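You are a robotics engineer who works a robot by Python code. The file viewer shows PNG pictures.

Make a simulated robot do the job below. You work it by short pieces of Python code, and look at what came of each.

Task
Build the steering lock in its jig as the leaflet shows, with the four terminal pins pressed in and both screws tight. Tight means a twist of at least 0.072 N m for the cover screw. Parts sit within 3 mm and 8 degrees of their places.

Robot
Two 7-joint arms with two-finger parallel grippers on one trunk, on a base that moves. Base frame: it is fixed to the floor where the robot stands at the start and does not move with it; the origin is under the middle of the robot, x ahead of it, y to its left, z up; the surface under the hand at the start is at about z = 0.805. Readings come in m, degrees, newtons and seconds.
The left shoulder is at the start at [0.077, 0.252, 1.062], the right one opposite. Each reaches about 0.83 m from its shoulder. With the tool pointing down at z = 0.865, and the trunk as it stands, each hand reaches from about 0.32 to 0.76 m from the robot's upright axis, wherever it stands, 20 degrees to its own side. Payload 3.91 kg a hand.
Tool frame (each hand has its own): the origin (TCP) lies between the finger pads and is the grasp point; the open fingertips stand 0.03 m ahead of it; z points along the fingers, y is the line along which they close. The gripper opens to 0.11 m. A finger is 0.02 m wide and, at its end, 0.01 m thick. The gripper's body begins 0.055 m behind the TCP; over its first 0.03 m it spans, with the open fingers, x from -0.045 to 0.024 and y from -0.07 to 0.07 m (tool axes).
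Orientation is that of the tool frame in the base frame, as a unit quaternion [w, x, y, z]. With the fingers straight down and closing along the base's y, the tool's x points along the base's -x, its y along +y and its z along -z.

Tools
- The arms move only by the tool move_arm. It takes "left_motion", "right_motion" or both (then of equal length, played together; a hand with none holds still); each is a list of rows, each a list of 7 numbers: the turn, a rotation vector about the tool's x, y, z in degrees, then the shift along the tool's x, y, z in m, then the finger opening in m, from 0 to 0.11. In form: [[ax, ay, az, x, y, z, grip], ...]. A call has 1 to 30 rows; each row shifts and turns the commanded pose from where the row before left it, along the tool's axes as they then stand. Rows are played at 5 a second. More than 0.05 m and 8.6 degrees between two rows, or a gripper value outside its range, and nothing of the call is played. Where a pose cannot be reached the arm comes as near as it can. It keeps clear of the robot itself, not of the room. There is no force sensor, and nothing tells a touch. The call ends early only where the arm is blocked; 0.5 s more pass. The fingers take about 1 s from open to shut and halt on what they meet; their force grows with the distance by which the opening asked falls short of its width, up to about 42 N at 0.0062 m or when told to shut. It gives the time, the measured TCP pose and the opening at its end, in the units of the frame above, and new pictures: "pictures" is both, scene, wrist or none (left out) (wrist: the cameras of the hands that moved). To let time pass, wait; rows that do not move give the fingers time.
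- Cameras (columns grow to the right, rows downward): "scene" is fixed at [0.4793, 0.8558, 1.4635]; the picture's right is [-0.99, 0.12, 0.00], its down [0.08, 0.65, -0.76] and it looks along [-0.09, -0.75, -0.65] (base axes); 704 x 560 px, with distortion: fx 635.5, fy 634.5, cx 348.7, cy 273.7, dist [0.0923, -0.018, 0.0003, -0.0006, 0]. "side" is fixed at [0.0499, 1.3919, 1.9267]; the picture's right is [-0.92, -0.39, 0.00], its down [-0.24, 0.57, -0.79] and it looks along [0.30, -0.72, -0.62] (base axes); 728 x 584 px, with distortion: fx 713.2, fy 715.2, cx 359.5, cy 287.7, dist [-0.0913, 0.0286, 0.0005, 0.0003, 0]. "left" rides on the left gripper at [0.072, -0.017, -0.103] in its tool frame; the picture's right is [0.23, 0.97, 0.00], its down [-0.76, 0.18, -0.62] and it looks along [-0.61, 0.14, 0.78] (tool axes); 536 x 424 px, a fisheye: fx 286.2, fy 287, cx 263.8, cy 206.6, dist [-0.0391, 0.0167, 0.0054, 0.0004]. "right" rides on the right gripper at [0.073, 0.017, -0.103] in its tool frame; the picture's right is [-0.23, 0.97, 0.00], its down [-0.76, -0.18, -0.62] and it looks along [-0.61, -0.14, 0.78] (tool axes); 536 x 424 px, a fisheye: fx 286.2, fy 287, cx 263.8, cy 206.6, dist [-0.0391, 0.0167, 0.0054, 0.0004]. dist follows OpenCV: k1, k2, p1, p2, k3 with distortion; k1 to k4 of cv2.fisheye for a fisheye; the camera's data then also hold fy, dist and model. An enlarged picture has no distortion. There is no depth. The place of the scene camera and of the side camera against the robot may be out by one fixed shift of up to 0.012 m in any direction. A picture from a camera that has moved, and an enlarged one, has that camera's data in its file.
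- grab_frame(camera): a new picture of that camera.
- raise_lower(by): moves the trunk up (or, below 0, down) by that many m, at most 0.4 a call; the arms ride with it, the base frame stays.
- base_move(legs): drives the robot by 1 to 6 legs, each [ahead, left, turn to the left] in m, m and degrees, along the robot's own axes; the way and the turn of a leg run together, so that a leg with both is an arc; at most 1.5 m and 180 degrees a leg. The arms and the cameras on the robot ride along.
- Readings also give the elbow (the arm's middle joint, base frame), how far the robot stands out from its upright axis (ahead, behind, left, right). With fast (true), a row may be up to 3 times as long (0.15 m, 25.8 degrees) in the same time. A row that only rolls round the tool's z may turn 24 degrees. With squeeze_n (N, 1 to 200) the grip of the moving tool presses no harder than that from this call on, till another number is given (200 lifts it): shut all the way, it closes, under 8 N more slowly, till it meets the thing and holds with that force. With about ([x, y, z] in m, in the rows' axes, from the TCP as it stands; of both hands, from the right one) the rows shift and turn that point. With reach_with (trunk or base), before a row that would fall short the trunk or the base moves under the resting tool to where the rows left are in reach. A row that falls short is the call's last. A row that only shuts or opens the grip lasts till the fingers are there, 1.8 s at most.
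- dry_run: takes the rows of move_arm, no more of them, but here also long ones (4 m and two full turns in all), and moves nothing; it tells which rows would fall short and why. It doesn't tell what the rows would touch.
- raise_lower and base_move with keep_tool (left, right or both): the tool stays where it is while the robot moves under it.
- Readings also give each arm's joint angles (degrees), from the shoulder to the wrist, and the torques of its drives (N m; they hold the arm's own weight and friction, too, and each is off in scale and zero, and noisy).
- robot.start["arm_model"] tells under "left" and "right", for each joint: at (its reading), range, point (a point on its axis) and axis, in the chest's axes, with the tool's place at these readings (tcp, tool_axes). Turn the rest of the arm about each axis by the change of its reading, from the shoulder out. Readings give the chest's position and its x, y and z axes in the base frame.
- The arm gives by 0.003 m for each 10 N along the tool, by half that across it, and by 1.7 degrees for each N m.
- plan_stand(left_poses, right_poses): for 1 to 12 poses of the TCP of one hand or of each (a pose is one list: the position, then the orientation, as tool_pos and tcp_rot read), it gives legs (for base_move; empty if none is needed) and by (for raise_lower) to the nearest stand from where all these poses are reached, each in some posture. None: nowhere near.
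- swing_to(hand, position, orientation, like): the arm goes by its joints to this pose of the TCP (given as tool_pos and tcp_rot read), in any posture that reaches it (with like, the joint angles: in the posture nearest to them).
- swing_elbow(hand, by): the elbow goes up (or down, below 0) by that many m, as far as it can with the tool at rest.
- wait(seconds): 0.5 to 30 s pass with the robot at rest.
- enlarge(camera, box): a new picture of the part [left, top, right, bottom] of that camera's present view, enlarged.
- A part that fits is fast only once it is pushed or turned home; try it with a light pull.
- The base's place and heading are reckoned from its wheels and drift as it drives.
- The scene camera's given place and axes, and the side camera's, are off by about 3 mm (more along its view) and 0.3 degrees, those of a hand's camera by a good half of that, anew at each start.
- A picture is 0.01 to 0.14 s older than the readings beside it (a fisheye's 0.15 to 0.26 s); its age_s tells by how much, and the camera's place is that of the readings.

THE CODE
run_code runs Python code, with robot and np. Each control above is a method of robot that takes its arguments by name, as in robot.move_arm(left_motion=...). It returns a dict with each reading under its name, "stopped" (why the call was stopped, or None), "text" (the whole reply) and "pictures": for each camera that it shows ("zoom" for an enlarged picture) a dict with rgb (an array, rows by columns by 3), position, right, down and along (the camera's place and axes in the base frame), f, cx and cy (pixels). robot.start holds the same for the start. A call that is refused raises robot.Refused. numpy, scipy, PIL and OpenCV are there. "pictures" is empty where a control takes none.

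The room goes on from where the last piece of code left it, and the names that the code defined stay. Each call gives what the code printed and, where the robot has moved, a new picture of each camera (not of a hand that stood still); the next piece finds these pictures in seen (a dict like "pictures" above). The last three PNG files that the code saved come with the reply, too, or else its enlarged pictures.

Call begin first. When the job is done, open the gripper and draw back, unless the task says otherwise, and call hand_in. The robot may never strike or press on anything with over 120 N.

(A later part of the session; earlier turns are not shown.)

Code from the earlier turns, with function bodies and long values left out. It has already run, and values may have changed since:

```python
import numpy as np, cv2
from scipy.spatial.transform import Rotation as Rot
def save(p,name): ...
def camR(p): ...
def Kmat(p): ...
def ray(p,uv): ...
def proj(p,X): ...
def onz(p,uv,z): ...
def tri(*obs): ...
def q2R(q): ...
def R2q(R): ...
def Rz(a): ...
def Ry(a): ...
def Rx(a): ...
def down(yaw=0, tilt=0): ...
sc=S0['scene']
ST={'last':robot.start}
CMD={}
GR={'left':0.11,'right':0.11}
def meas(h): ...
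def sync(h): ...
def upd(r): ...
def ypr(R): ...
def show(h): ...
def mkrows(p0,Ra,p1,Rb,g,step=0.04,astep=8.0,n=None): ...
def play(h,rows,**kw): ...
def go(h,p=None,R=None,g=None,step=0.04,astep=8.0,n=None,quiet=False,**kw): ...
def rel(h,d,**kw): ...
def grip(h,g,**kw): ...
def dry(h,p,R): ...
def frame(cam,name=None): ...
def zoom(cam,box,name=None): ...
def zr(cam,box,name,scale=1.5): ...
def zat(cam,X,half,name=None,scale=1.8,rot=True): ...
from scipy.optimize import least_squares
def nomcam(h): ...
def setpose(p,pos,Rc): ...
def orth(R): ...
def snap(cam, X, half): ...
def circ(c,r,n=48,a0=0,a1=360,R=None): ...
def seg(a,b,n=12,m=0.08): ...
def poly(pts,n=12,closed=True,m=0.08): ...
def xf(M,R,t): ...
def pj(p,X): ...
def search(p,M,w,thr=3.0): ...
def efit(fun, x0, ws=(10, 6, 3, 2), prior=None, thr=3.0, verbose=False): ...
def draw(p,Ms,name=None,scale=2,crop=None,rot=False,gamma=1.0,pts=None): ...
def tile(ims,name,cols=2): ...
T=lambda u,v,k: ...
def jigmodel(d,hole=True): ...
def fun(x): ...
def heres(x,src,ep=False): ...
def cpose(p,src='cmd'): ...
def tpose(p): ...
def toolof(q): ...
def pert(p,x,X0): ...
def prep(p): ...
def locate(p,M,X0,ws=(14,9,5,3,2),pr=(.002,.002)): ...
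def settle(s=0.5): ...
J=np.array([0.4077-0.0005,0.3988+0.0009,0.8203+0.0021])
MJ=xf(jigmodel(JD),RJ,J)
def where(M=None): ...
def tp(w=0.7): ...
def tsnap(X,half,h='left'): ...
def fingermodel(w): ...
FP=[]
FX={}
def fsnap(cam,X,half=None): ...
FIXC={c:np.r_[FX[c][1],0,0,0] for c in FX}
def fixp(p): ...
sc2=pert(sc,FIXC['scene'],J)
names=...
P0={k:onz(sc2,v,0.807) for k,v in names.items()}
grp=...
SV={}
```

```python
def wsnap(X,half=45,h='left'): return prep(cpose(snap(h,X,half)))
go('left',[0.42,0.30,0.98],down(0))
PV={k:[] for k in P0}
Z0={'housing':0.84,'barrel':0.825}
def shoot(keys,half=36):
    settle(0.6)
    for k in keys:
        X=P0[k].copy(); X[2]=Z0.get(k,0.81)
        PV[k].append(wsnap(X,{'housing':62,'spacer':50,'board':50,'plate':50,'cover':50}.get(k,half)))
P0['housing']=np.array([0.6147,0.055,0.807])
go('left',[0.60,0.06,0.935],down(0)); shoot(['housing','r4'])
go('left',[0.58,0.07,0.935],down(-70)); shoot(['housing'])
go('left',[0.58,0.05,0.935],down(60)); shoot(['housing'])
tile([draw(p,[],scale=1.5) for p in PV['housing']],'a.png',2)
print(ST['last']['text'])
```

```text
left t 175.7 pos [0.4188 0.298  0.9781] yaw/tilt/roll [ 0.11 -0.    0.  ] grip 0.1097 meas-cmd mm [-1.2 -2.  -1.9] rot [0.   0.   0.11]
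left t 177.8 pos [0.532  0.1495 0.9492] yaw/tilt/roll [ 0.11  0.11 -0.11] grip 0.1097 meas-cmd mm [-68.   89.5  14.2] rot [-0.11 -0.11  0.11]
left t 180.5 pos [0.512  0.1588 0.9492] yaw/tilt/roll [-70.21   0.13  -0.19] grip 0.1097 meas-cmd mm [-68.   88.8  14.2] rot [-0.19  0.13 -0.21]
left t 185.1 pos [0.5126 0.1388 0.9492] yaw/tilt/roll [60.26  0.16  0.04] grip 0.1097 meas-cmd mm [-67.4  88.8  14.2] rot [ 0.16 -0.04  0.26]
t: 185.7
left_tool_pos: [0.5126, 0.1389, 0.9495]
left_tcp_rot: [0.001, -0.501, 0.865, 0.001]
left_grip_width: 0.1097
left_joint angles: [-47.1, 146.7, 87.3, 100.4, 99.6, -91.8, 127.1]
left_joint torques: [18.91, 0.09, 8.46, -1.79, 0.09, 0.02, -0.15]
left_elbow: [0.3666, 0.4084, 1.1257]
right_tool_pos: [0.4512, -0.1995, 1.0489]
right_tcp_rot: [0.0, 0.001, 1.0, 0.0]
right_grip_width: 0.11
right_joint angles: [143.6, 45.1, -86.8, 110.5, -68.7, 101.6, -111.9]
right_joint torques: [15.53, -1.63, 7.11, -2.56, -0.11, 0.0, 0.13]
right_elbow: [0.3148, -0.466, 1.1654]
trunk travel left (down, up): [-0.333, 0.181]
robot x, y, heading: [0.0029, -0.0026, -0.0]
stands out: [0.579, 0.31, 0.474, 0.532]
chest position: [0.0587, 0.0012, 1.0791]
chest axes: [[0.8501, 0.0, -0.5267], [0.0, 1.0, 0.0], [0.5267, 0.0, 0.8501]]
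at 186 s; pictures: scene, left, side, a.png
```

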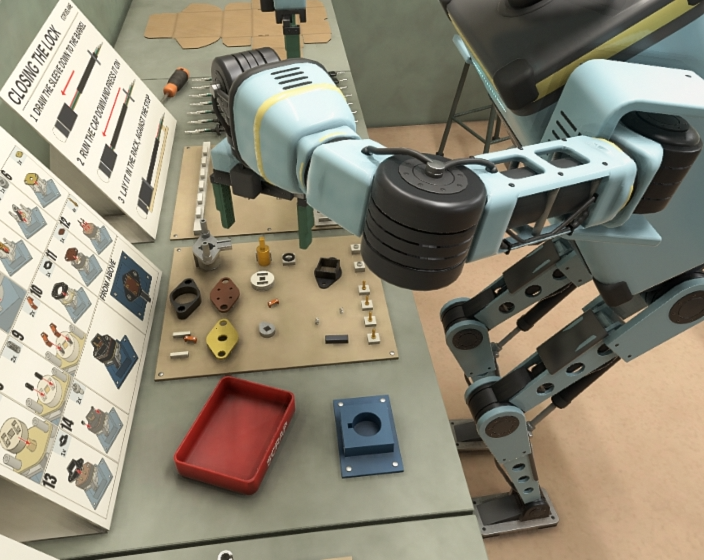

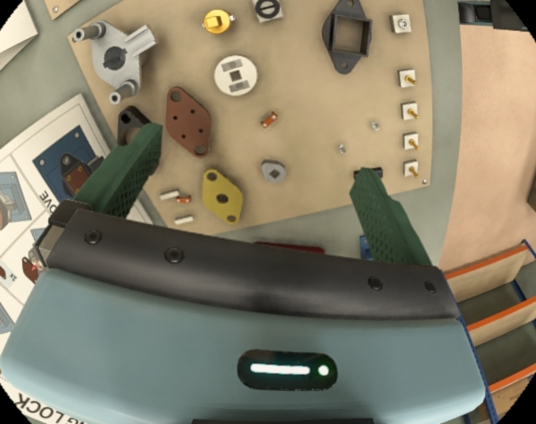

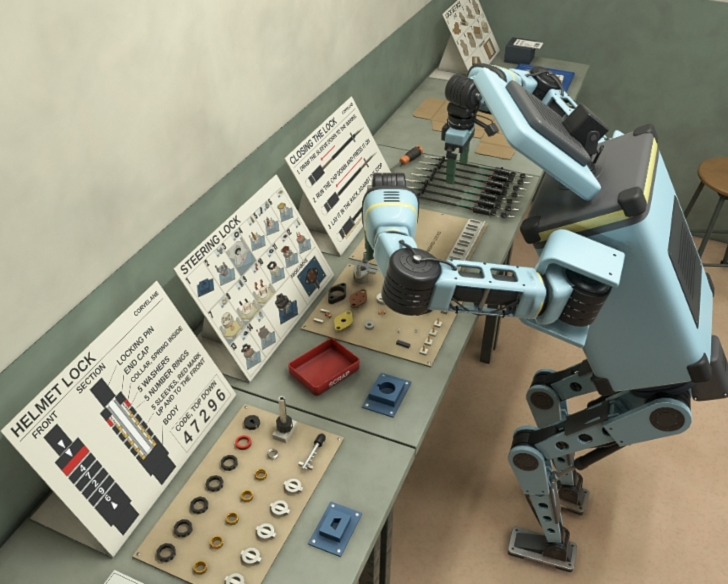

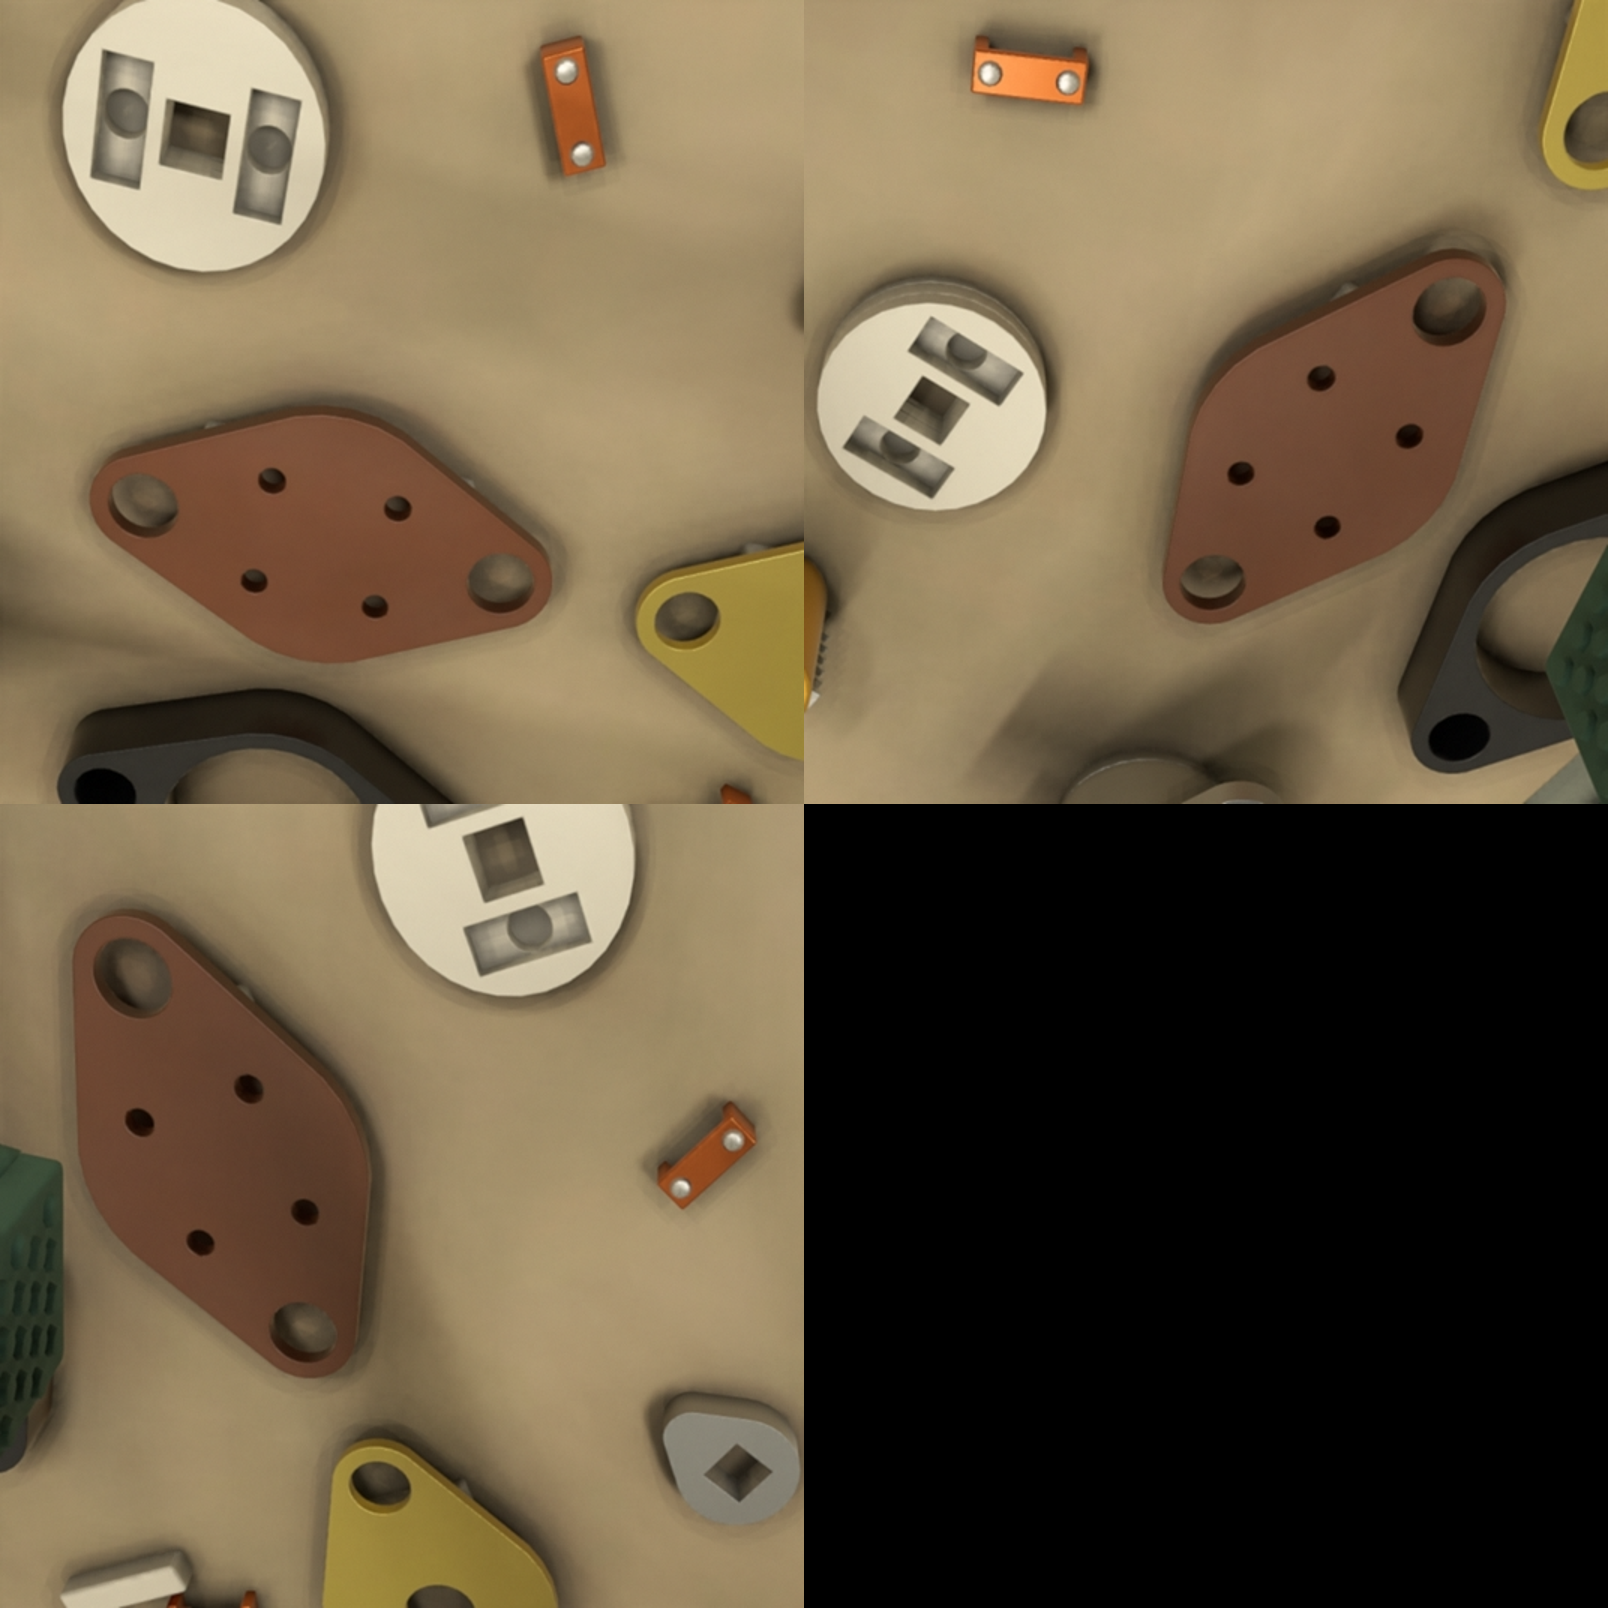

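```python
lib5=r'''
class Short(Exception): pass
def go(h,p=None,R=None,g=None,step=0.04,astep=8.0,n=None,quiet=False,tol=0.007,**kw):
    p0,Ra=CMD[h]
    p=p0.copy() if p is None else np.array(p,float); R=Ra if R is None else R
    if g is not None: GR[h]=g
    rows=mkrows(p0,Ra,p,R,GR[h],step,astep,n)
    for i in range(0,len(rows),30):
        r=upd(robot.move_arm(**{h+'_motion':rows[i:i+30]},**kw))
        extra=[l for l in r['text'].split('\n') if ('short' in l or 'block' in l or 'stopped' in l or 'backed' in l)]
        if r.get('stopped') or extra:
            print(r['text']); sync(h)
            if r.get('stopped'):
                for k in CMD: sync(k)
            raise Short(str(extra))
    CMD[h]=(p,R)
    if not quiet: show(h)
    if np.linalg.norm(meas(h)[0]-p)>tol:
        print(r['text']); raise Short('off by %s'%(meas(h)[0]-p))
    return r
'''
open('lib5.py','w').write(lib5); exec(lib5)
sync('left'); PV={k:[] for k in P0}
pl=[[0.615,0.05,0.87]+R2q(down(0)),[0.615,0.05,0.87]+R2q(down(-90)),[0.372,0.045,0.845]+R2q(down(0)),[0.372,0.045,0.95]+R2q(down(0)),[0.525,0.055,0.85]+R2q(down(0)),[0.64,0.137,0.84]+R2q(down(-90)),[0.63,0.22,0.84]+R2q(down(0)),[0.407,0.40,0.87]+R2q(down(0)),[0.407,0.40,0.97]+R2q(down(-90))]
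print(robot.plan_stand(left_poses=pl)['text'])
dry('left',[0.60,0.06,0.935],down(0))
dry('left',[0.372,0.045,0.935],down(0))
```

```text
legs: [[0.075, 0.0, 0.0]]
by: 0.0
left hand would fall short: row 1, 2, 3 (row 1: joint 2 at its end (1 is at the shoulder); short by 0.039 m and 19.0 degrees; another posture of the arm reaches the last pose; with reach_with the robot looks for a place from which the rows are in reach)
left hand would fall short: row 1, 2, 3 (row 1: joint 2 at its end (1 is at the shoulder); short by 0.047 m and 16.0 degrees; another posture of the arm reaches the last pose; with reach_with the robot looks for a place from which the rows are in reach)
at 186 s; pictures: scene, side
```

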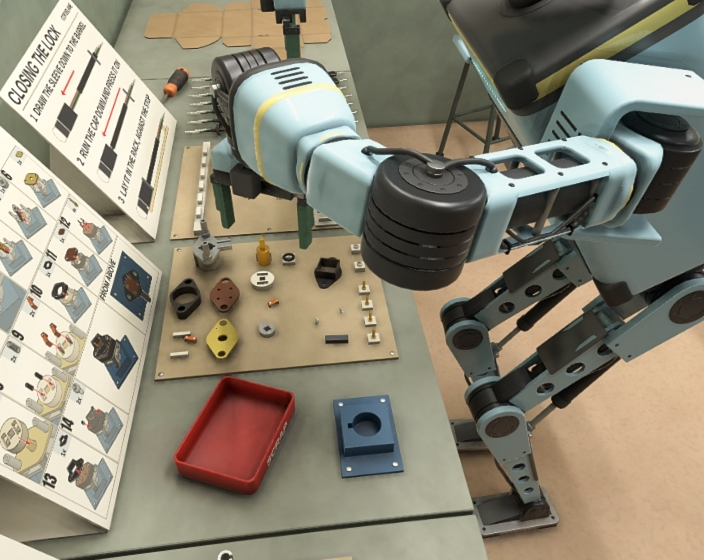

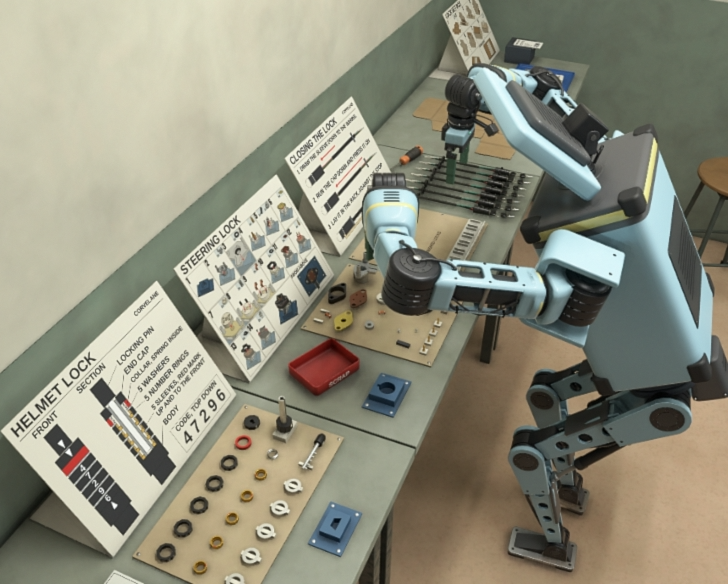

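```python
AM=robot.start['arm_model']
def fk(h,q,chest=None):
    m=AM[h]; R=np.eye(3); t=np.zeros(3); pts=[]
    for i in range(7):
        a=np.array(m['axis'][i],float); a/=np.linalg.norm(a); p=np.array(m['point'][i]); pts.append(R@p+t)
        Ri=Rot.from_rotvec(a*np.radians(q[i]-m['at'][i])).as_matrix()
        t=t+R@(p-Ri@p); R=R@Ri
    r=ST['last']; cp,cR=(np.array(r['chest position']),np.array(r['chest axes']).T) if chest is None else chest
    return cp+cR@(R@np.array(m['tcp'])+t), cR@R@orth(np.array(m['tool_axes']).T), cp+cR@pts[3]
print(fk('left',ST['last']['left_joint angles']),meas('left'))
def ik(h,P,R,q0,chest=None,w=0.02):
    rg=np.array(AM[h]['range']); mid=rg.mean(1); hw=(rg[:,1]-rg[:,0])/2
    def f(q):
        p,Rq,e=fk(h,q,chest)
        return np.r_[(p-P)*100,Rot.from_matrix(Rq@R.T).as_rotvec()*20,w*((q-mid)/hw)**3]
    s=least_squares(f,np.clip(q0,rg[:,0]+1,rg[:,1]-1),bounds=(rg[:,0],rg[:,1]))
    return s.x.round(0),round(np.linalg.norm(s.fun[:6]),3),fk(h,s.x,chest)[2].round(2)
tests=[([0.615,0.05,0.87],0),([0.615,0.05,0.87],-90),([0.372,0.045,0.845],0),([0.372,0.045,0.95],0),([0.525,0.055,0.85],0),([0.64,0.137,0.84],-90),([0.63,0.22,0.84],0),([0.374,0.25,0.85],0),([0.407,0.40,0.87],0),([0.407,0.40,0.97],-90)]
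r=ST['last']
for dy in(0,-0.1):
  for name,q0 in(('mirror',[130,45,-87,110,68,-102,-100]),('mirror2',[130,45,87,110,68,-102,100]),('now',[-10,100,40,120,96,-85,40])):
    print(name,dy)
    for P,yw in tests: print(P,yw,*ik('left',np.array(P),down(yw),np.array(q0,float),(np.array(r['chest position'])+[0,dy,0],np.array(r['chest axes']).T)))
```

```text
(array([0.5124, 0.1403, 0.9481]), array([[-0.4988, -0.8668,  0.0017],
       [-0.8667,  0.4988,  0.0028],
       [-0.0033, -0.0001, -1.    ]]), array([0.3651, 0.4109, 1.124 ])) (array([0.5126, 0.1389, 0.9495]), array([[-0.4976, -0.8674,  0.0007],
       [-0.8674,  0.4976,  0.0027],
       [-0.0027,  0.0007, -1.    ]]))
mirror 0
[0.615, 0.05, 0.87] 0 [122.  10. -92.  63.  91. -88.  54.] 0.0 [0.41 0.28 1.07]
[0.615, 0.05, 0.87] -90 [122.  10. -92.  63.  91. -88. -36.] 0.0 [0.41 0.28 1.07]
[0.372, 0.045, 0.845] 0 [123.  22. -98. 122.  87. -83. 100.] 0.0 [0.4  0.35 1.07]
[0.372, 0.045, 0.95] 0 [135.  23. -90. 121. 103. -88.  98.] 0.0 [0.39 0.35 1.14]
[0.525, 0.055, 0.85] 0 [122.  19. -95.  91.  90. -85.  72.] 0.0 [0.4  0.34 1.07]
[0.64, 0.137, 0.84] -90 [119.  19. -91.  63.  88. -87. -46.] 0.0 [0.4  0.33 1.05]
[0.63, 0.22, 0.84] 0 [118.  30. -91.  71.  88. -86.  40.] 0.0 [0.38 0.4  1.05]
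[0.374, 0.25, 0.85] 0 [117.  63. -90. 135.  85. -88.  73.] 0.0 [0.26 0.53 1.05]
[0.407, 0.4, 0.87] 0 [107.  81. -75. 122.  88. -91.  41.] 0.0 [0.15 0.58 1.06]
[0.407, 0.4, 0.97] -90 [ 125.   79.  -76.  120.   99. -104.  -48.] 0.0 [0.17 0.57 1.08]
mirror2 0
[0.615, 0.05, 0.87] 0 [145. -23. 147. 117. -35. -71. 172.] 37.881 [0.37 0.14 1.17]
[0.615, 0.05, 0.87] -90 [146. -23. 147.  91. -77. -66. 172.] 21.69 [0.37 0.14 1.18]
[0.372, 0.045, 0.845] 0 [157. -23. 147. 129.  85.  77.  93.] 21.746 [0.35 0.14 1.23]
[0.372, 0.045, 0.95] 0 [170. -23. 147. 124.  70.  83. 111.] 21.999 [0.3  0.14 1.29]
[0.525, 0.055, 0.85] 0 [149. -23. 147. 144. -46. -88. 172.] 35.051 [0.37 0.14 1.19]
[0.64, 0.137, 0.84] -90 [146. -23. 147.  94. -75. -54. 172.] 16.495 [0.37 0.14 1.17]
[0.63, 0.22, 0.84] 0 [145. -23. 147.  69.  47.  60. 157.] 0.424 [0.37 0.14 1.17]
[0.374, 0.25, 0.85] 0 [166. -23. 147. 133.  78.  52.  96.] 6.148 [0.32 0.14 1.27]
[0.407, 0.4, 0.87] 0 [156. -22. 129. 122.  72.  54.  97.] 0.0 [0.35 0.15 1.23]
[0.407, 0.4, 0.97] -90 [ 115.  -23.   65.  118.  -94. -115.  172.] 2.943 [0.39 0.15 1.04]
now 0
[0.615, 0.05, 0.87] 0 [-60. 147.  90.  94.  87. -72.  62.] 9.178 [0.37 0.41 1.06]
[0.615, 0.05, 0.87] -90 [-60. 147.  90.  94.  86. -72. -28.] 9.177 [0.37 0.41 1.06]
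[0.372, 0.045, 0.845] 0 [-65. 147.  90. 128.  82. -83.  95.] 4.037 [0.37 0.41 1.03]
[0.372, 0.045, 0.95] 0 [-45. 147.  90. 127. 102. -81.  94.] 4.043 [0.36 0.41 1.14]
[0.525, 0.055, 0.85] 0 [-62. 147.  90. 105.  85. -78.  72.] 5.67 [0.37 0.41 1.05]
[0.64, 0.137, 0.84] -90 [-63. 147.  90.  84.  86. -77. -39.] 5.453 [0.37 0.41 1.05]
[0.63, 0.22, 0.84] 0 [-62. 147.  90.  75.  87. -85.  42.] 0.942 [0.37 0.41 1.05]
[0.374, 0.25, 0.85] 0 [-26. 125.  47. 135.  92. -66.  74.] 0.0 [0.27 0.51 1.16]
[0.407, 0.4, 0.87] 0 [  1. 110.  20. 122.  98. -70.  40.] 0.0 [0.16 0.56 1.16]
[0.407, 0.4, 0.97] -90 [ 16. 114.  19. 120. 111. -81. -55.] 0.0 [0.14 0.55 1.2 ]
mirror -0.1
[0.615, 0.05, 0.87] 0 [122.  24. -93.  73.  91. -88.  49.] 0.0 [0.39 0.26 1.07]
[0.615, 0.05, 0.87] -90 [122.  24. -93.  73.  91. -88. -41.] 0.0 [0.39 0.26 1.07]
[0.372, 0.045, 0.845] 0 [121.  41. -96. 132.  85. -85.  91.] 0.0 [0.34 0.35 1.06]
[0.372, 0.045, 0.95] 0 [134.  42. -89. 130. 103. -91.  89.] 0.0 [0.34 0.35 1.13]
[0.525, 0.055, 0.85] 0 [121.  35. -94.  99.  89. -86.  64.] 0.0 [0.37 0.32 1.06]
[0.64, 0.137, 0.84] -90 [118.  31. -91.  67.  88. -87. -53.] 0.0 [0.38 0.3  1.05]
[0.63, 0.22, 0.84] 0 [117.  40. -89.  70.  88. -87.  30.] 0.0 [0.35 0.35 1.05]
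[0.374, 0.25, 0.85] 0 [105.  80. -78. 132.  85. -89.  52.] 0.0 [0.16 0.48 1.05]
[0.407, 0.4, 0.87] 0 [ 84.  89. -53. 111.  89. -89.  22.] 0.0 [0.11 0.49 1.06]
[0.407, 0.4, 0.97] -90 [ 111.   87.  -63.  108.   95. -106.  -68.] 0.0 [0.12 0.48 1.07]
mirror2 -0.1
[0.615, 0.05, 0.87] 0 [143. -23. 147.  55.  45.  75. 168.] 4.231 [0.38 0.04 1.16]
[0.615, 0.05, 0.87] -90 [152. -23. 147. 100. -79. -57. 172.] 16.129 [0.36 0.04 1.2 ]
[0.372, 0.045, 0.845] 0 [170.  46. 147. 144. -68. -37. 172.] 25.876 [0.24 0.4  1.22]
[0.372, 0.045, 0.95] 0 [170. -23. 147. 122.  63.  74. 115.] 14.853 [0.3  0.04 1.29]
[0.525, 0.055, 0.85] 0 [156. -15. 147. 144. -44. -73. 172.] 29.637 [0.36 0.08 1.23]
[0.64, 0.137, 0.84] -90 [150. -23. 147. 100. -75. -43. 172.] 12.391 [0.36 0.04 1.19]
[0.63, 0.22, 0.84] 0 [134. -23. 120.  70.  70.  71. 139.] 0.0 [0.39 0.05 1.12]
[0.374, 0.25, 0.85] 0 [165. -22. 144. 132.  75.  42.  96.] 0.0 [0.32 0.04 1.26]
[0.407, 0.4, 0.87] 0 [136. -14. 106. 111.  81.  73.  86.] 0.0 [0.4  0.1  1.14]
[0.407, 0.4, 0.97] -90 [ 114.  -11.   66.  109.  -90. -114.  172.] 0.571 [0.41 0.12 1.04]
now -0.1
[0.615, 0.05, 0.87] 0 [-59. 147.  90.  85.  88. -83.  52.] 3.428 [0.37 0.31 1.06]
[0.615, 0.05, 0.87] -90 [-59. 147.  90.  85.  88. -83. -38.] 3.427 [0.37 0.31 1.06]
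[0.372, 0.045, 0.845] 0 [-41. 142.  65. 132.  91. -70.  91.] 0.0 [0.35 0.33 1.14]
[0.372, 0.045, 0.95] 0 [-28. 141.  71. 130. 109. -77.  85.] 0.0 [0.32 0.34 1.2 ]
[0.525, 0.055, 0.85] 0 [-48. 147.  71.  99.  97. -76.  64.] 0.0 [0.37 0.31 1.11]
[0.64, 0.137, 0.84] -90 [-62. 147.  90.  71.  87. -85. -52.] 0.845 [0.37 0.31 1.05]
[0.63, 0.22, 0.84] 0 [-47. 143.  63.  70. 106. -74.  28.] 0.0 [0.35 0.33 1.11]
[0.374, 0.25, 0.85] 0 [ -6. 112.  24. 132.  93. -67.  53.] 0.0 [0.18 0.46 1.16]
[0.407, 0.4, 0.87] 0 [ 21. 106.  -3. 111. 101. -71.  20.] 0.0 [0.12 0.47 1.15]
[0.407, 0.4, 0.97] -90 [ 31. 112.  -1. 108. 111. -81. -73.] 0.0 [0.11 0.46 1.2 ]
at 186 s; pictures: none, as the robot has not moved
```

```python
go('left',[0.50,0.20,1.00],down(30))
go('left',[0.44,0.36,1.02],down(0))
q,e,el=ik('left',np.array([0.44,0.36,1.02]),down(0),np.array([120,70,-80,115,100,-100,40.])); print(q,e,el,ST['last']['left_joint angles'])
r=upd(robot.swing_to(hand='left',position=[0.44,0.36,1.02],orientation=R2q(down(0)),like=[float(v) for v in q])); print(r['text'])
CMD['left']=(np.array([0.44,0.36,1.02]),down(0))
dry('left',[0.60,0.06,0.935],down(0))
dry('left',[0.372,0.045,0.88],down(0))
```

```text
left t 187.0 pos [0.5011 0.201  0.999 ] yaw/tilt/roll [29.66  0.16 -0.28] grip 0.1097 meas-cmd mm [ 1.1  1.  -1. ] rot [-0.16 -0.28 -0.34]
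left t 188.4 pos [0.439  0.3592 1.0194] yaw/tilt/roll [-0.12 -0.23 -0.46] grip 0.1097 meas-cmd mm [-1.  -0.8 -0.6] rot [-0.46  0.23 -0.11]
[ 138.   69.  -83.  113.  104. -108.   47.] 0.0 [0.22 0.55 1.11] [-38.2, 111.1, 92.5, 112.7, 105.5, -106.2, 46.2]
t: 195.8
left_tool_pos: [0.4395, 0.3597, 1.0181]
left_tcp_rot: [0.0, 0.001, 1.0, -0.002]
left_grip_width: 0.1097
left_joint angles: [-49.1, 111.9, 105.7, 112.6, 102.9, -110.4, 47.2]
left_joint torques: [15.04, 2.29, 8.99, -2.18, 0.09, -0.01, -0.12]
left_elbow: [0.2249, 0.5484, 1.0937]
right_tool_pos: [0.4508, -0.2005, 1.0472]
right_tcp_rot: [0.0, 0.001, 1.0, 0.0]
right_grip_width: 0.11
right_joint angles: [144.2, 45.0, -86.3, 110.1, -68.2, 102.4, -111.9]
right_joint torques: [18.31, -2.38, 8.74, -2.98, -0.09, -0.04, 0.17]
right_elbow: [0.3188, -0.4672, 1.1613]
trunk travel left (down, up): [-0.326, 0.188]
robot x, y, heading: [0.0029, -0.0026, -0.0]
stands out: [0.499, 0.312, 0.622, 0.532]
chest position: [0.0592, -0.0005, 1.0736]
chest axes: [[0.8463, 0.0, -0.5328], [0.0, 1.0, 0.0001], [0.5328, -0.0001, 0.8463]]
left hand would fall short: row 3, 4 (row 3: joint 2 at its end (1 is at the shoulder); short by 0.033 m and 0.0 degrees; another posture of the arm reaches the last pose; with reach_with the robot looks for a place from which the rows are in reach)
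left hand would fall short: row 4 (row 4: joint 2 at its end (1 is at the shoulder); short by 0.064 m and 0.0 degrees; another posture of the arm reaches the last pose; with reach_with the robot looks for a place from which the rows are in reach)
at 196 s; pictures: scene, left, side
```

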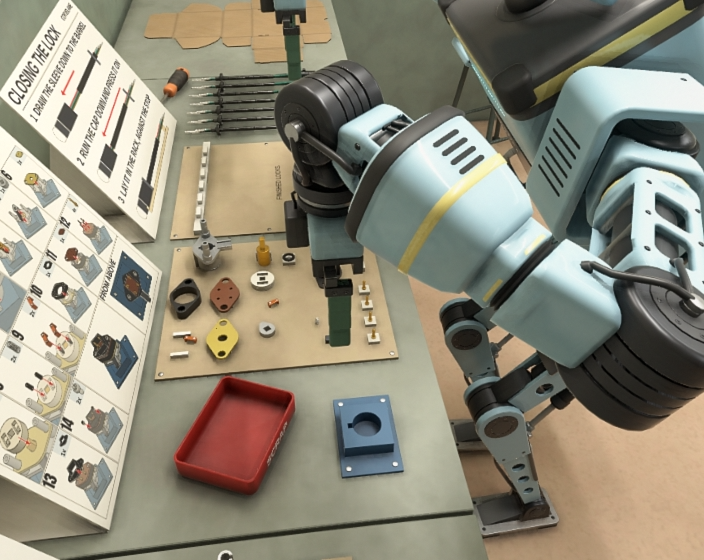

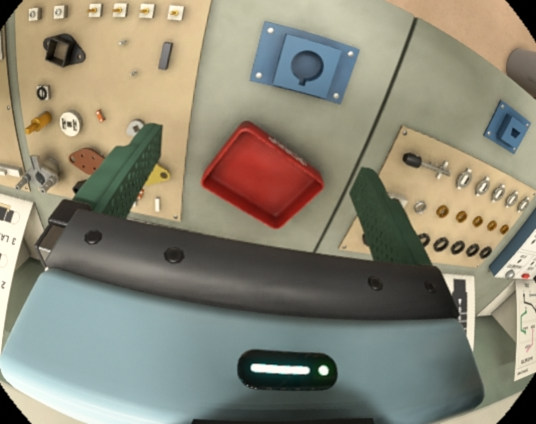

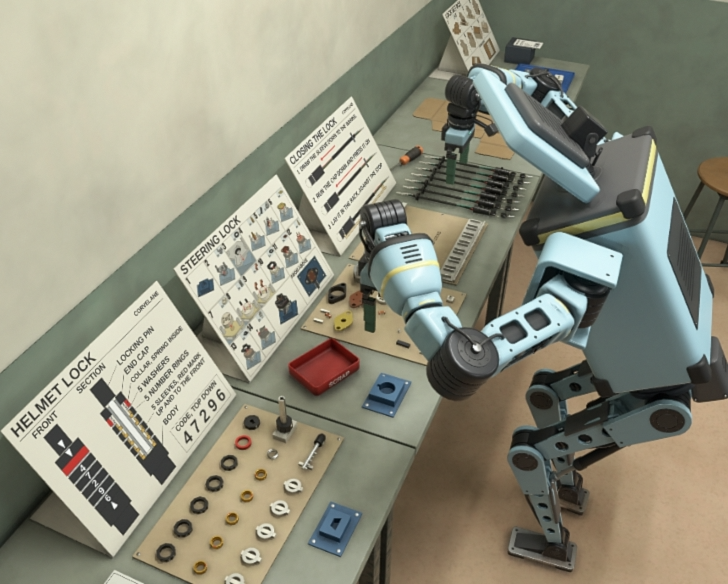

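```python
for P in([0.40,0.46,0.98],[0.42,0.50,0.98],[0.44,0.52,0.98]):
    print(P,ik('left',np.array(P),down(0),np.array([120,80,-80,115,100,-100,40.])),ik('left',np.array(P),down(0),np.array([-40,100,90,115,100,-100,40.])))
r=go('left',[0.42,0.49,0.98],down(0)); q=np.array(r['left_joint angles']); print(q)
like=q.copy(); like[0]=125; like[2]=q[2]-(125-q[0]); like[1]=180-q[1] if q[1]>90 else q[1]
print(like,fk('left',like)[0])
for a in np.linspace(0,1,6): print(fk('left',q+(like-q)*a)[0])
```

```text
[0.4, 0.46, 0.98] (array([ 118.,   85.,  -67.,  114.,   98., -108.,   30.]), np.float64(0.0), array([0.13, 0.58, 1.07])) (array([ 31., 114.,   3., 114., 113., -82.,  23.]), np.float64(0.0), array([0.11, 0.56, 1.2 ]))
[0.42, 0.5, 0.98] (array([ 120.,   84.,  -69.,  105.,   95., -108.,   22.]), np.float64(0.0), array([0.14, 0.58, 1.07])) (array([ 27., 114.,   4., 105., 113., -83.,  16.]), np.float64(0.0), array([0.12, 0.56, 1.2 ]))
[0.44, 0.52, 0.98] (array([ 124.,   82.,  -74.,   98.,   93., -108.,   17.]), np.float64(0.0), array([0.15, 0.58, 1.07])) (array([ 20., 114.,  10.,  98., 112., -84.,  12.]), np.float64(0.0), array([0.13, 0.55, 1.19]))
left t 197.0 pos [0.4202 0.4907 0.9805] yaw/tilt/roll [-0.11 -0.11 -0.  ] grip 0.1097 meas-cmd mm [0.2 0.7 0.5] rot [ 0.    0.11 -0.11]
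[ -47.7   96.    96.4  106.5   96.  -105.9   23.2]
[ 125.    84.   -76.3  106.5   96.  -105.9   23.2] [0.4213 0.4887 0.9774]
[0.4211 0.4904 0.9809]
[0.4066 0.5123 0.9879]
[0.3958 0.5235 0.9816]
[0.3971 0.5183 0.9709]
[0.4087 0.5022 0.9675]
[0.4213 0.4887 0.9774]
at 197 s; pictures: scene, left, side
```

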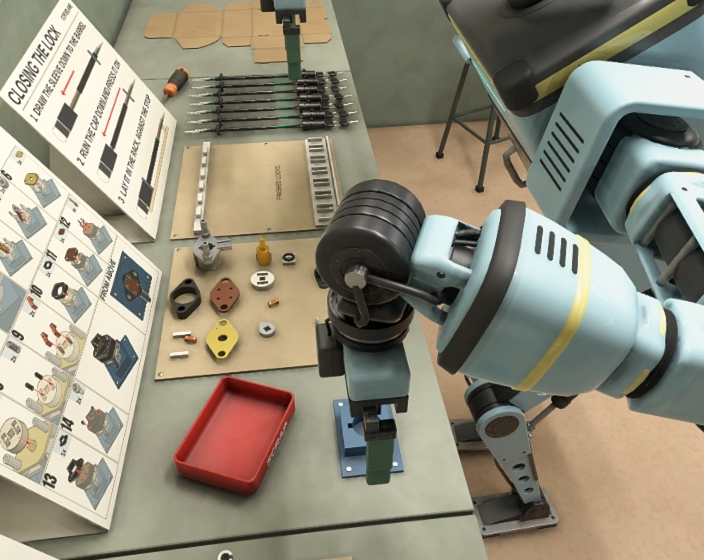

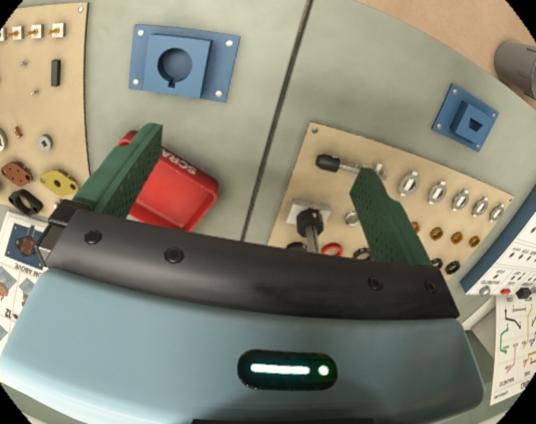

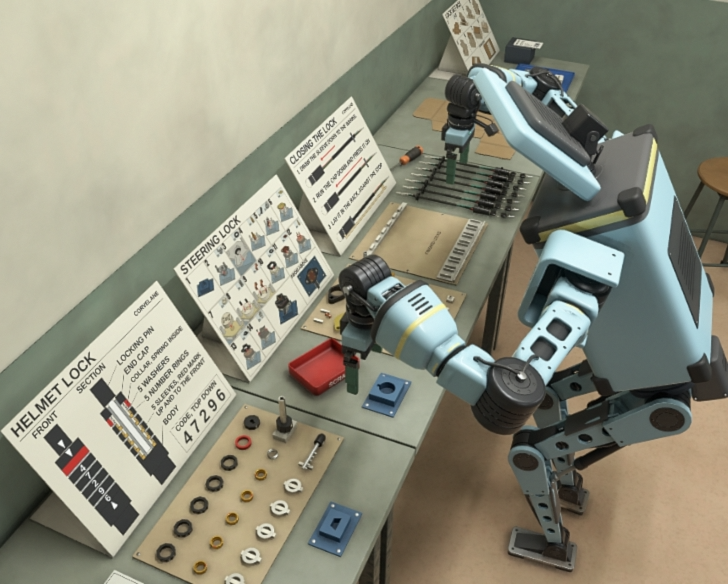

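```python
r=upd(robot.swing_to(hand='left',position=[0.42,0.49,0.98],orientation=R2q(down(0)),like=[float(v) for v in like])); print(r['text'])
CMD['left']=(np.array([0.42,0.49,0.98]),down(0))
dry('left',[0.60,0.06,0.935],down(0))
dry('left',[0.372,0.045,0.88],down(0))
```

```text
t: 203.9
left_tool_pos: [0.4197, 0.4895, 0.9801]
left_tcp_rot: [0.001, 0.0, 1.0, 0.0]
left_grip_width: 0.1097
left_joint angles: [-61.9, 96.1, 111.4, 106.9, 94.8, -107.1, 23.8]
left_joint torques: [10.47, -0.28, 8.58, -1.04, 0.11, -0.12, -0.15]
left_elbow: [0.1375, 0.5805, 1.0771]
right_tool_pos: [0.451, -0.1999, 1.0487]
right_tcp_rot: [0.0, 0.0, 1.0, 0.0]
right_grip_width: 0.11
right_joint angles: [143.7, 45.1, -87.2, 110.6, -68.7, 101.4, -112.0]
right_joint torques: [15.93, -1.07, 7.37, -2.64, 0.01, 0.06, 0.13]
right_elbow: [0.3137, -0.4658, 1.1692]
trunk travel left (down, up): [-0.332, 0.182]
robot x, y, heading: [0.0029, -0.0026, -0.0]
stands out: [0.499, 0.31, 0.644, 0.532]
chest position: [0.0584, -0.0003, 1.0804]
chest axes: [[0.8502, 0.0, -0.5264], [0.0, 1.0, 0.0], [0.5264, 0.0, 0.8502]]
left hand would fall short: row 4, 5 (row 4: joint 2 at its end (1 is at the shoulder); short by 0.022 m and 0.0 degrees; another posture of the arm reaches the last pose; with reach_with the robot looks for a place from which the rows are in reach)
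left hand would fall short: row 5 (row 5: joint 2 at its end (1 is at the shoulder); short by 0.057 m and 0.0 degrees; another posture of the arm reaches the last pose; with reach_with the robot looks for a place from which the rows are in reach)
at 204 s; pictures: scene, side
```

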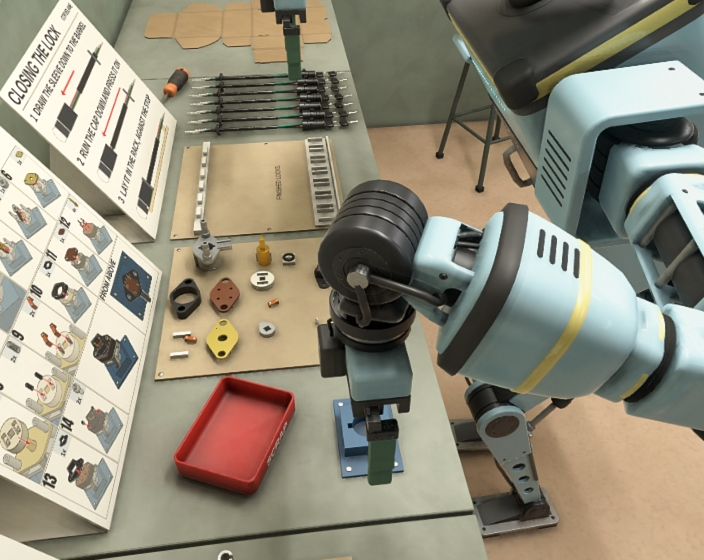

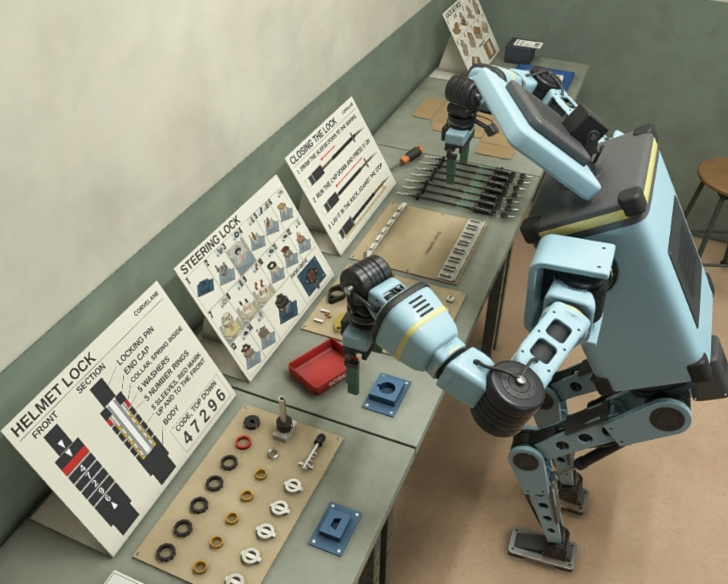

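```python
def ikfix(h,P,R,q0,fix):
    rg=np.array(AM[h]['range'])
    def f(q):
        p,Rq,e=fk(h,q)
        return np.r_[(p-P)*100,Rot.from_matrix(Rq@R.T).as_rotvec()*20,[(q[i]-v)*0.05 for i,v in fix.items()]]
    s=least_squares(f,np.clip(q0,rg[:,0]+1,rg[:,1]-1),bounds=(rg[:,0],rg[:,1]))
    return s.x,round(np.linalg.norm(s.fun[:6]),3),fk(h,s.x)[2].round(2)
W=[]
q=np.array([30,110,5,106,110,-85,18.])
for P,j1 in(([0.42,0.49,1.0],20),([0.34,0.62,1.0],70),([0.28,0.66,1.0],115),([0.44,0.40,1.0],125)):
    if j1==125: q=np.array([125,75,-75,110,100,-105,40.])
    q,e,el=ikfix('left',np.array(P),down(0),q,{0:j1}); print(P,q.round(0),e,el); W.append((P,q.copy()))
```

```text
[0.42, 0.49, 1.0] [ 20. 106.  21. 105. 107. -94.  20.] 0.0 [0.12 0.57 1.16]
[0.34, 0.62, 1.0] [ 70. 109. -34.  97. 106. -94.  -4.] 0.0 [0.04 0.57 1.16]
[0.28, 0.66, 1.0] [ 115.  108.  -65.   96.   94. -108.  -11.] 0.0 [-0.    0.58  1.09]
[0.44, 0.4, 1.0] [ 125.   73.  -72.  111.   99. -109.   40.] 0.0 [0.2  0.56 1.09]
at 204 s; pictures: none, as the robot has not moved
```

```python
for P,q in W:
    r=upd(robot.swing_to(hand='left',position=P,orientation=R2q(down(0)),like=[float(v) for v in q])); print(r['t'],r['left_tool_pos'],r['left_joint angles'],r['left_elbow'])
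    CMD['left']=(np.array(P),down(0))
    if r['stopped']: break
dry('left',[0.60,0.06,0.935],down(0))
dry('left',[0.372,0.045,0.88],down(0))
```

```text
207.7 [0.4201, 0.4892, 0.9991] [19.5, 105.3, 21.2, 105.6, 106.6, -94.0, 20.5] [0.124, 0.5707, 1.1609]
210.2 [0.3389, 0.6193, 1.0004] [69.6, 110.1, -33.7, 97.6, 106.2, -93.3, -3.8] [0.0356, 0.5685, 1.1622]
212.4 [0.2807, 0.6601, 1.0007] [109.9, 109.0, -61.9, 96.5, 95.7, -106.4, -10.5] [-0.0056, 0.5723, 1.1016]
214.5 [0.4394, 0.399, 1.0008] [121.1, 72.7, -67.8, 111.5, 98.0, -110.1, 40.2] [0.2017, 0.5625, 1.0799]
every row is in reach
every row is in reach
at 214 s; pictures: scene, left, side
```

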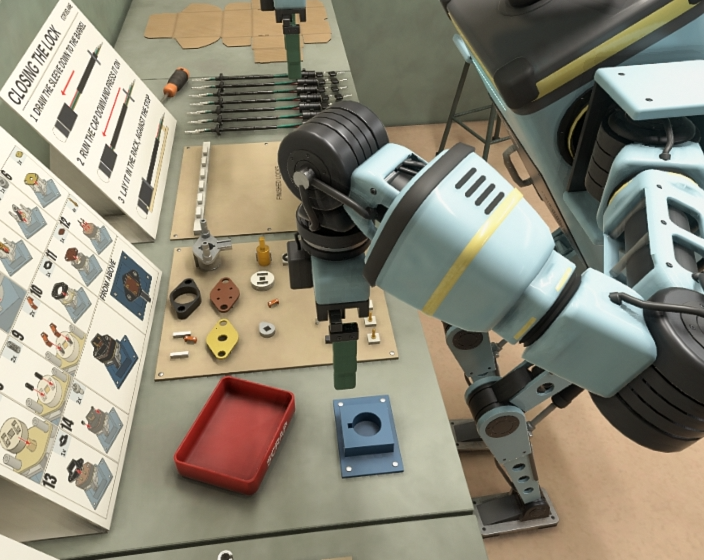

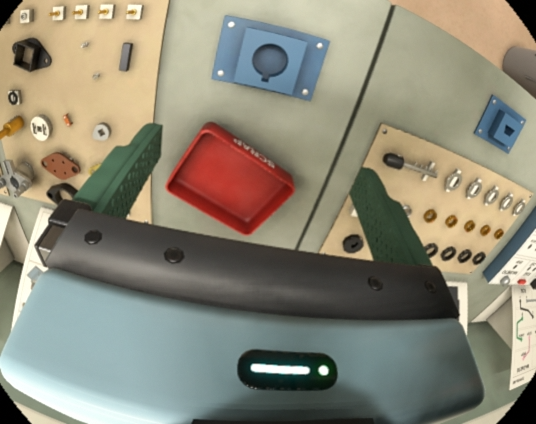

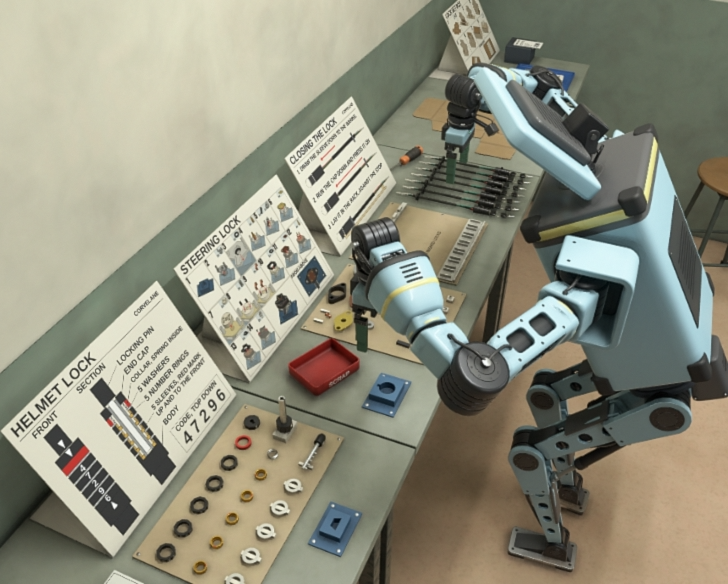

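```python
es=[]
for P in([0.407,0.40,0.91],[0.40,0.39,0.90],[0.415,0.405,0.905]):
    go('left',P,down(0),quiet=True); settle(0.7); q,e=where(); es.append(e)
print(ST['last']['left_joint angles'])
e=np.mean(es,0)/1000; CMD['left']=(CMD['left'][0]+e,CMD['left'][1])
go('left',[0.42,0.35,0.96],down(0))
go('left',[0.60,0.06,0.935],down(0)); shoot(['housing','r4']); print(ST['last']['left_joint angles'])
go('left',[0.58,0.07,0.935],down(-70)); shoot(['housing'])
go('left',[0.58,0.05,0.935],down(60)); shoot(['housing'])
tile([draw(p,[],scale=1.5) for p in PV['housing']],'a.png',2)
```

```text
tip err mm [-1.33 -0.48  1.39] rot [-0.02  0.    0.01] inl 161/161 med 0.10 px
tip err mm [-0.94 -0.43  1.36] rot [-0.04 -0.    0.01] inl 161/161 med 0.10 px
tip err mm [-0.99  0.06  0.92] rot [-0.01  0.02 -0.  ] inl 161/161 med 0.12 px
[108.8, 80.4, -69.8, 120.2, 91.7, -97.2, 39.5]
left t 219.8 pos [0.4191 0.3499 0.9603] yaw/tilt/roll [ 0.11 -0.    0.  ] grip 0.1097 meas-cmd mm [-0.9 -0.1  0.3] rot [0.   0.   0.11]
left t 222.0 pos [0.5983 0.0585 0.9338] yaw/tilt/roll [ 0.11 -0.23  0.11] grip 0.1097 meas-cmd mm [-1.7 -1.5 -1.2] rot [0.11 0.23 0.11]
[122.5, 12.7, -79.9, 69.7, 86.9, -99.7, 56.8]
left t 224.7 pos [0.5804 0.0707 0.9343] yaw/tilt/roll [-70.21   0.25   0.04] grip 0.1097 meas-cmd mm [ 0.4  0.7 -0.7] rot [-0.23 -0.12 -0.21]
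left t 229.0 pos [0.5808 0.0497 0.9333] yaw/tilt/roll [60.26  0.16  0.04] grip 0.1097 meas-cmd mm [ 0.8 -0.3 -1.7] rot [ 0.16 -0.04  0.26]
at 230 s; pictures: scene, left, side, a.png
```

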